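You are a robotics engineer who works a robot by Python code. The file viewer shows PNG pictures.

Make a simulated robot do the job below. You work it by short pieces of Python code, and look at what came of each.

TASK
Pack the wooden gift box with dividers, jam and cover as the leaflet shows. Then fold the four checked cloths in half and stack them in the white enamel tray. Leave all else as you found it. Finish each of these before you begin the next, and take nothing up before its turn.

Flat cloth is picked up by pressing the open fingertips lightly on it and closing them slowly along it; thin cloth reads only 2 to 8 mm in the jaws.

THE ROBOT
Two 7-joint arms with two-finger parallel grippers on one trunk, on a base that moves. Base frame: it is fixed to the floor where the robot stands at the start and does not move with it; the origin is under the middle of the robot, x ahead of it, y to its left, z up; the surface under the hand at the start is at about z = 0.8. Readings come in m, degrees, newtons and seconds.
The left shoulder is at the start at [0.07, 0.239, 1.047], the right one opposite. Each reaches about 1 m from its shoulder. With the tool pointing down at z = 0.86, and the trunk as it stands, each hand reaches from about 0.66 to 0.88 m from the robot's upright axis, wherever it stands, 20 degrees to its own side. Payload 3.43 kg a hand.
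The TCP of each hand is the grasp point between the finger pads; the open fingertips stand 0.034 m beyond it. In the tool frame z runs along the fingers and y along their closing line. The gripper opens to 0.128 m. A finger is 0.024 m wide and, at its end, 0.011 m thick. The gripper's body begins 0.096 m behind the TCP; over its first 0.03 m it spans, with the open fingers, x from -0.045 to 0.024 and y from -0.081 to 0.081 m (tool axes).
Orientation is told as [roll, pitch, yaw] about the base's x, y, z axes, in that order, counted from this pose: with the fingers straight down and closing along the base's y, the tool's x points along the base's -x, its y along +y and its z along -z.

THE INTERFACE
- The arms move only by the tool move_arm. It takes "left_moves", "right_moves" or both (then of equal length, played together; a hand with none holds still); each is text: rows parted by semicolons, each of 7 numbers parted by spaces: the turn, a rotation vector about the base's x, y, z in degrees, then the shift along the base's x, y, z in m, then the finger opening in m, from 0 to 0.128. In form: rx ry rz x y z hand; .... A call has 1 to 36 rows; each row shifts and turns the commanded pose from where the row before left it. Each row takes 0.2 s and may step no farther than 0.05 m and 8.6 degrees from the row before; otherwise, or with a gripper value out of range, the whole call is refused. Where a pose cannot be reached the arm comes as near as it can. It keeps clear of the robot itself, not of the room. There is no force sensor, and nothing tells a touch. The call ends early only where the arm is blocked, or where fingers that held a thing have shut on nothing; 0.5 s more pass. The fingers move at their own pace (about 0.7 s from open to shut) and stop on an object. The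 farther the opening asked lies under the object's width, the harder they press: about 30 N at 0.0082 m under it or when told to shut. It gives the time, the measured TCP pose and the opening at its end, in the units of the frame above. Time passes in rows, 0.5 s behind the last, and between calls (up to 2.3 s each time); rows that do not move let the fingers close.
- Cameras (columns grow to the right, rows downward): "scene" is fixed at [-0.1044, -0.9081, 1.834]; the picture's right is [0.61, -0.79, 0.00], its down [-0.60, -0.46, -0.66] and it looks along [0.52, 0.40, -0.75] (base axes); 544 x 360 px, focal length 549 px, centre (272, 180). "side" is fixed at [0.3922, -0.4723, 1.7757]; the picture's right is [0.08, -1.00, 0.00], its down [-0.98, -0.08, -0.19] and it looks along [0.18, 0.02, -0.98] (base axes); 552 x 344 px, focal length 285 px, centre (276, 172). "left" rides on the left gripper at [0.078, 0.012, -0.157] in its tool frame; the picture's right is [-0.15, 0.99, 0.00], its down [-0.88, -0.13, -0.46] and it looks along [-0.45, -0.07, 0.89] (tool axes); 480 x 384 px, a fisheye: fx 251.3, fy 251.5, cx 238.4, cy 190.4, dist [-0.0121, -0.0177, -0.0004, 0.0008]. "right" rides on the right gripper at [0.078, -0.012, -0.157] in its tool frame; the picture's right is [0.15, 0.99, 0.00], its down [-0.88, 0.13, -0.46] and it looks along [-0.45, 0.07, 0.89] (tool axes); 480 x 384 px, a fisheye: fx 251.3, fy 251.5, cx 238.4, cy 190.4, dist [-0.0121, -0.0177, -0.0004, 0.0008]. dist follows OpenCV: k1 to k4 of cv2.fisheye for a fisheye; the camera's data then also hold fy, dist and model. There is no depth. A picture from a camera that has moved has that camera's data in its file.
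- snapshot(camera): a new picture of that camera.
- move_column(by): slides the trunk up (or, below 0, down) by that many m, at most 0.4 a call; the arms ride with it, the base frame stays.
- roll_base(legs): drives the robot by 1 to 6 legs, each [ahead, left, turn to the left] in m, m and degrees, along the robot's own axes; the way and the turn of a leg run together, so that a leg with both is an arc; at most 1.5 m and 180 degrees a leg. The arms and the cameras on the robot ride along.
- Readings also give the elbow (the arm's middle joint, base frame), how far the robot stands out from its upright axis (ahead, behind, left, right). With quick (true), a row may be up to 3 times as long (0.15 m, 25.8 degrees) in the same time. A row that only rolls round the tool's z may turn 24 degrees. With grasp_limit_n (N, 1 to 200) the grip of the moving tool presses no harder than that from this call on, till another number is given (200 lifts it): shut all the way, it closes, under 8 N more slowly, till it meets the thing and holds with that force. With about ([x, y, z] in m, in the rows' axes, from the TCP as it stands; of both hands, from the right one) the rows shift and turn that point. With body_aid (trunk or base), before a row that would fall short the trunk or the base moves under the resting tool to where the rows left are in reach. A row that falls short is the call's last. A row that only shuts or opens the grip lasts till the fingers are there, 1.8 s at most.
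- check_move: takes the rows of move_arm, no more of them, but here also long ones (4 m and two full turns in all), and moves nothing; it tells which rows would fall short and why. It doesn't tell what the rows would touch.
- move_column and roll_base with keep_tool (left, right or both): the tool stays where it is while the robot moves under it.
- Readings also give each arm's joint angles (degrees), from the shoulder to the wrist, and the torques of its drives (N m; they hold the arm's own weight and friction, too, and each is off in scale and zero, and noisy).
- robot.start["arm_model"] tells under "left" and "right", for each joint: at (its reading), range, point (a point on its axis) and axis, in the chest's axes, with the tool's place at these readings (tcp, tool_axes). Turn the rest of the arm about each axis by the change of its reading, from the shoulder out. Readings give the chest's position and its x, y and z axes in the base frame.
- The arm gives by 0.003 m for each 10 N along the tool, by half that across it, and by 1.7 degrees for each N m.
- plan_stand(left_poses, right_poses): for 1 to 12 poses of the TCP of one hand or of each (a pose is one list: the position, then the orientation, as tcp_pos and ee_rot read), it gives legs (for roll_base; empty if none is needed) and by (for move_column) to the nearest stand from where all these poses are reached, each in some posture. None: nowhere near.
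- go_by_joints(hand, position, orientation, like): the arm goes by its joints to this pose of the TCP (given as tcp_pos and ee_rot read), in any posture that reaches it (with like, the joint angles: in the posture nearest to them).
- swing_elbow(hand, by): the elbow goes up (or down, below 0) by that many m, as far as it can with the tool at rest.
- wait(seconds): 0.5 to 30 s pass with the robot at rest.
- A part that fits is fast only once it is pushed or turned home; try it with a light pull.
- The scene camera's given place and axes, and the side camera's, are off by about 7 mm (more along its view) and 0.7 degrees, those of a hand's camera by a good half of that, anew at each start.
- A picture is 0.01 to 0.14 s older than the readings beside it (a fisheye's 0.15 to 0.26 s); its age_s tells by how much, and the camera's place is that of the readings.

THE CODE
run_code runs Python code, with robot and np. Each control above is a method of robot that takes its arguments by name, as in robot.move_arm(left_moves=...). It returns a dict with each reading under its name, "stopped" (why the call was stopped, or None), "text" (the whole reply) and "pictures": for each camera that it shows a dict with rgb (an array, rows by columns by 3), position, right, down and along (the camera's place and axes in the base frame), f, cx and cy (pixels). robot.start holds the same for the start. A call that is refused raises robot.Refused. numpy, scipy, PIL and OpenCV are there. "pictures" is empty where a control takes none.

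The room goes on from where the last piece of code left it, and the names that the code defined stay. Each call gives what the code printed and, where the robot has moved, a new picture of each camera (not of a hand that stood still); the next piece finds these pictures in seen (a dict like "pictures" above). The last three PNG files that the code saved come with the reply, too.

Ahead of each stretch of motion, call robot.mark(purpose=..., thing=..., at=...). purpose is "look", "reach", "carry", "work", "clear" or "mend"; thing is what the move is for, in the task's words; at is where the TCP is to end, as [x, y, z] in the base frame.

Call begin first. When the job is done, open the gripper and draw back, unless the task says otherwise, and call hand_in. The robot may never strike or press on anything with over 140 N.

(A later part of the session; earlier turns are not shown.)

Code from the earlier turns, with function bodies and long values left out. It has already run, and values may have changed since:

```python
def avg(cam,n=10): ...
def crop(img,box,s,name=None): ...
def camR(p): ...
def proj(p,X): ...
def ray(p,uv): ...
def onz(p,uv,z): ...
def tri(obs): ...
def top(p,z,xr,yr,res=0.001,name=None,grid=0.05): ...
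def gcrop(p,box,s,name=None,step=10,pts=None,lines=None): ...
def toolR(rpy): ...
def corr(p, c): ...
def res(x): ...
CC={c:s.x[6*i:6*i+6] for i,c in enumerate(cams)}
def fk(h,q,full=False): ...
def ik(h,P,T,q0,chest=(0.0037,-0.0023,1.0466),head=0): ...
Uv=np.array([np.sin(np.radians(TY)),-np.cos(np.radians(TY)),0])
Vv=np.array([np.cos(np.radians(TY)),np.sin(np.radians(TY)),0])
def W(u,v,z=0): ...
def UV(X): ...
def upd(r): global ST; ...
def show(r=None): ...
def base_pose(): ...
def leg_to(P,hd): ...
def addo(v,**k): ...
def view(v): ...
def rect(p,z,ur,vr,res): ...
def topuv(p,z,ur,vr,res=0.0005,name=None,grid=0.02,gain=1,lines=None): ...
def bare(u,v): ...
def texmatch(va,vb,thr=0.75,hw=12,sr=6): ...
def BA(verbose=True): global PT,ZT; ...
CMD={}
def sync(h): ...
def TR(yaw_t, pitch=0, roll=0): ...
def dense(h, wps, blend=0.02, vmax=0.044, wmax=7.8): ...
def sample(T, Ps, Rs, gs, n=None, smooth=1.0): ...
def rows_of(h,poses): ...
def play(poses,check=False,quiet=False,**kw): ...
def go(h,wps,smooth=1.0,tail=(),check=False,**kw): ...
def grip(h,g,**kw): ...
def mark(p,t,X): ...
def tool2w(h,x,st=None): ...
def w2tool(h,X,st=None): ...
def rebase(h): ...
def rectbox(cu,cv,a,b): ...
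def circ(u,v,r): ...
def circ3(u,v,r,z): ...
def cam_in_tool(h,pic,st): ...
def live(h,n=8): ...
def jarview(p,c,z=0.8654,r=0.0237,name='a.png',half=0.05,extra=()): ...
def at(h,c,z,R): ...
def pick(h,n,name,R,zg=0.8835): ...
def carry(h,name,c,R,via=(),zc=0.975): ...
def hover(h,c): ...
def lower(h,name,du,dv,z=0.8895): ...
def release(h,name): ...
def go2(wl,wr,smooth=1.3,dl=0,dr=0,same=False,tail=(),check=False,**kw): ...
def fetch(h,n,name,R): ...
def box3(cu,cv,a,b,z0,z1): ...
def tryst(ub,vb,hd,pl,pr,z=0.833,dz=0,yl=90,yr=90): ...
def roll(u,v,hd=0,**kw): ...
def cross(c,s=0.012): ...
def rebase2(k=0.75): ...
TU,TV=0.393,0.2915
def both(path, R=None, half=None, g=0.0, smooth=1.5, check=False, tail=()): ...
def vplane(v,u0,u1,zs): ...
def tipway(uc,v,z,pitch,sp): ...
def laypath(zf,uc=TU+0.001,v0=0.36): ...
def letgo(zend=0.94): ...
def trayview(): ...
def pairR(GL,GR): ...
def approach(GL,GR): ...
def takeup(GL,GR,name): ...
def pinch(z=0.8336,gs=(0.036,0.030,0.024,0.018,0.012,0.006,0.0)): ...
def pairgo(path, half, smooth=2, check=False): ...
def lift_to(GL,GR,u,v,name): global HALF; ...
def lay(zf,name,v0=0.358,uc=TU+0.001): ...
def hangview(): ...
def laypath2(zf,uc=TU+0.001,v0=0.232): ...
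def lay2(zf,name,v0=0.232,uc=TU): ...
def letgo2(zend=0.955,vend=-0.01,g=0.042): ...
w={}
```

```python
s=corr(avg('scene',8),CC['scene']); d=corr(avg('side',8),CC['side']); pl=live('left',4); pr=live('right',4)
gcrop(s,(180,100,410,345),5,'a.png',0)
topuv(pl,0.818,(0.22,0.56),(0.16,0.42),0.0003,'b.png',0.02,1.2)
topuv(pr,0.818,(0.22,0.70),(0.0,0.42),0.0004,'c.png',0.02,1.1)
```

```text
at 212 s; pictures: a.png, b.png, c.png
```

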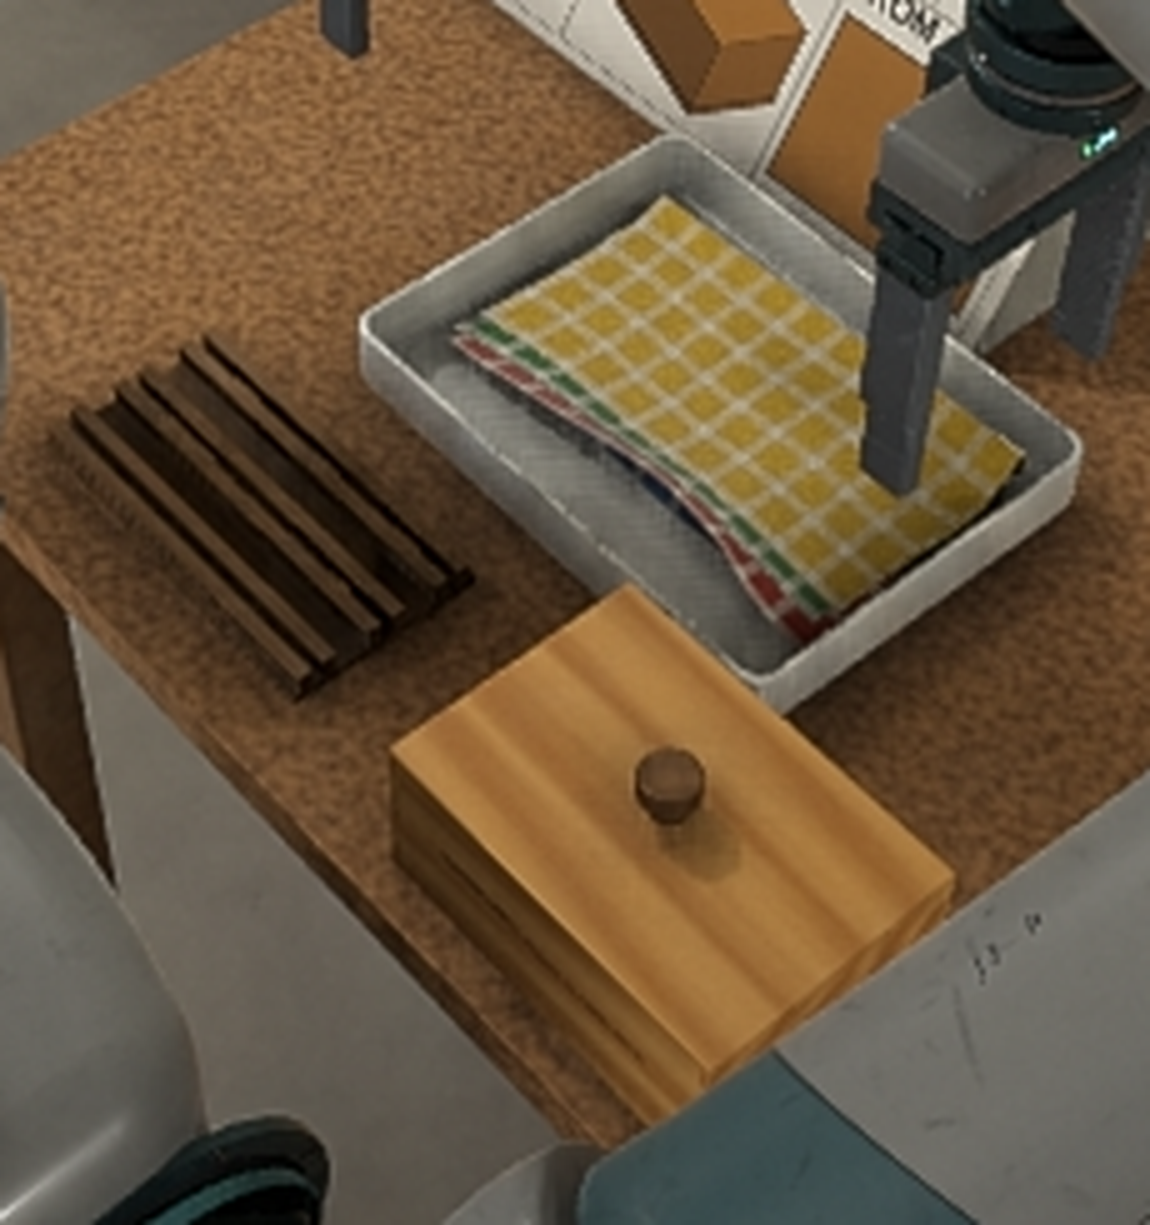

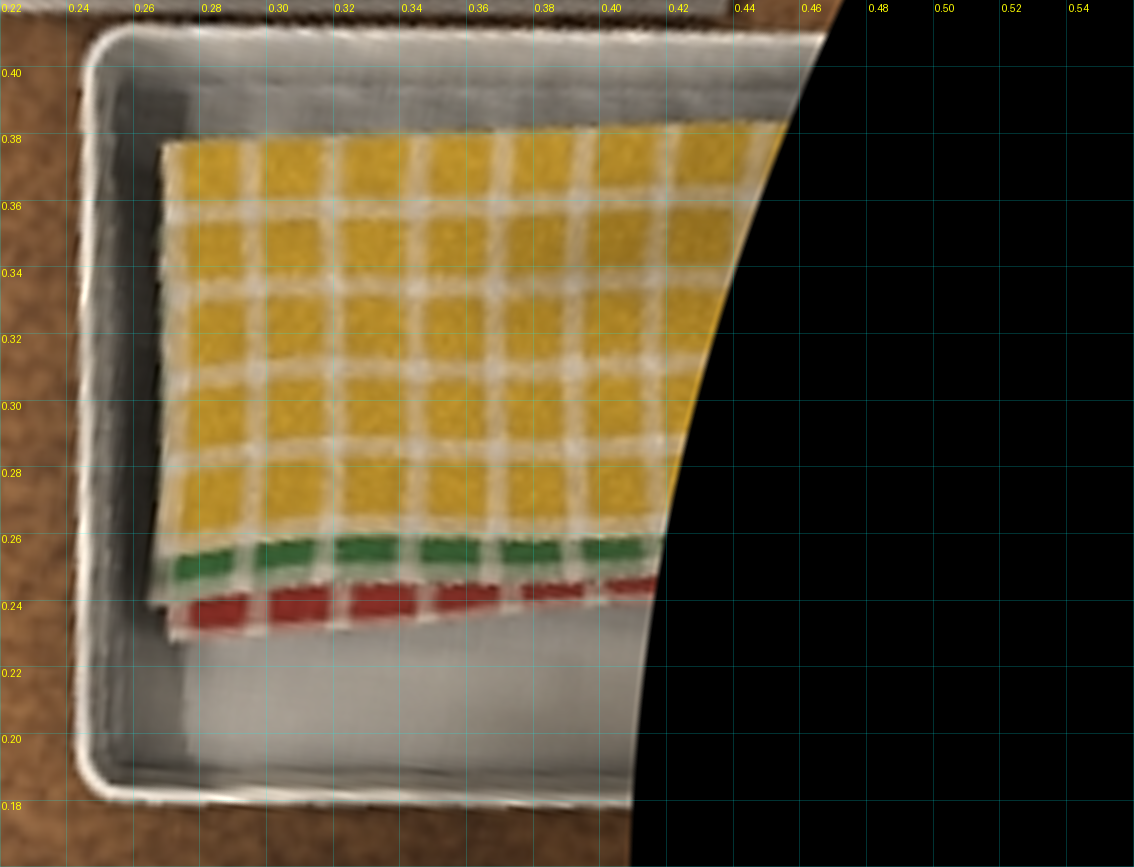

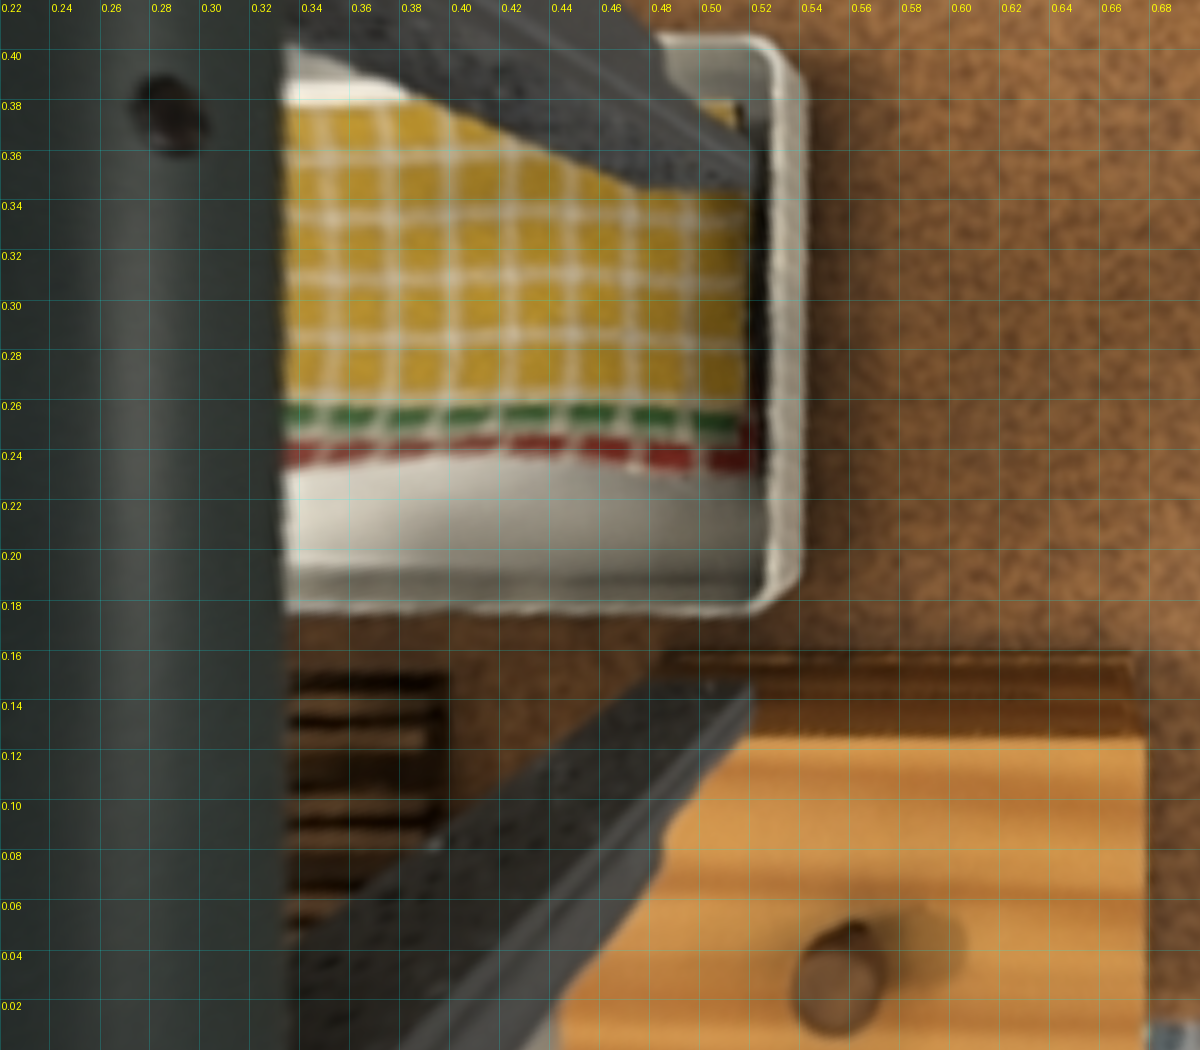

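Request:
hand_in()

```text
Handed in.
```

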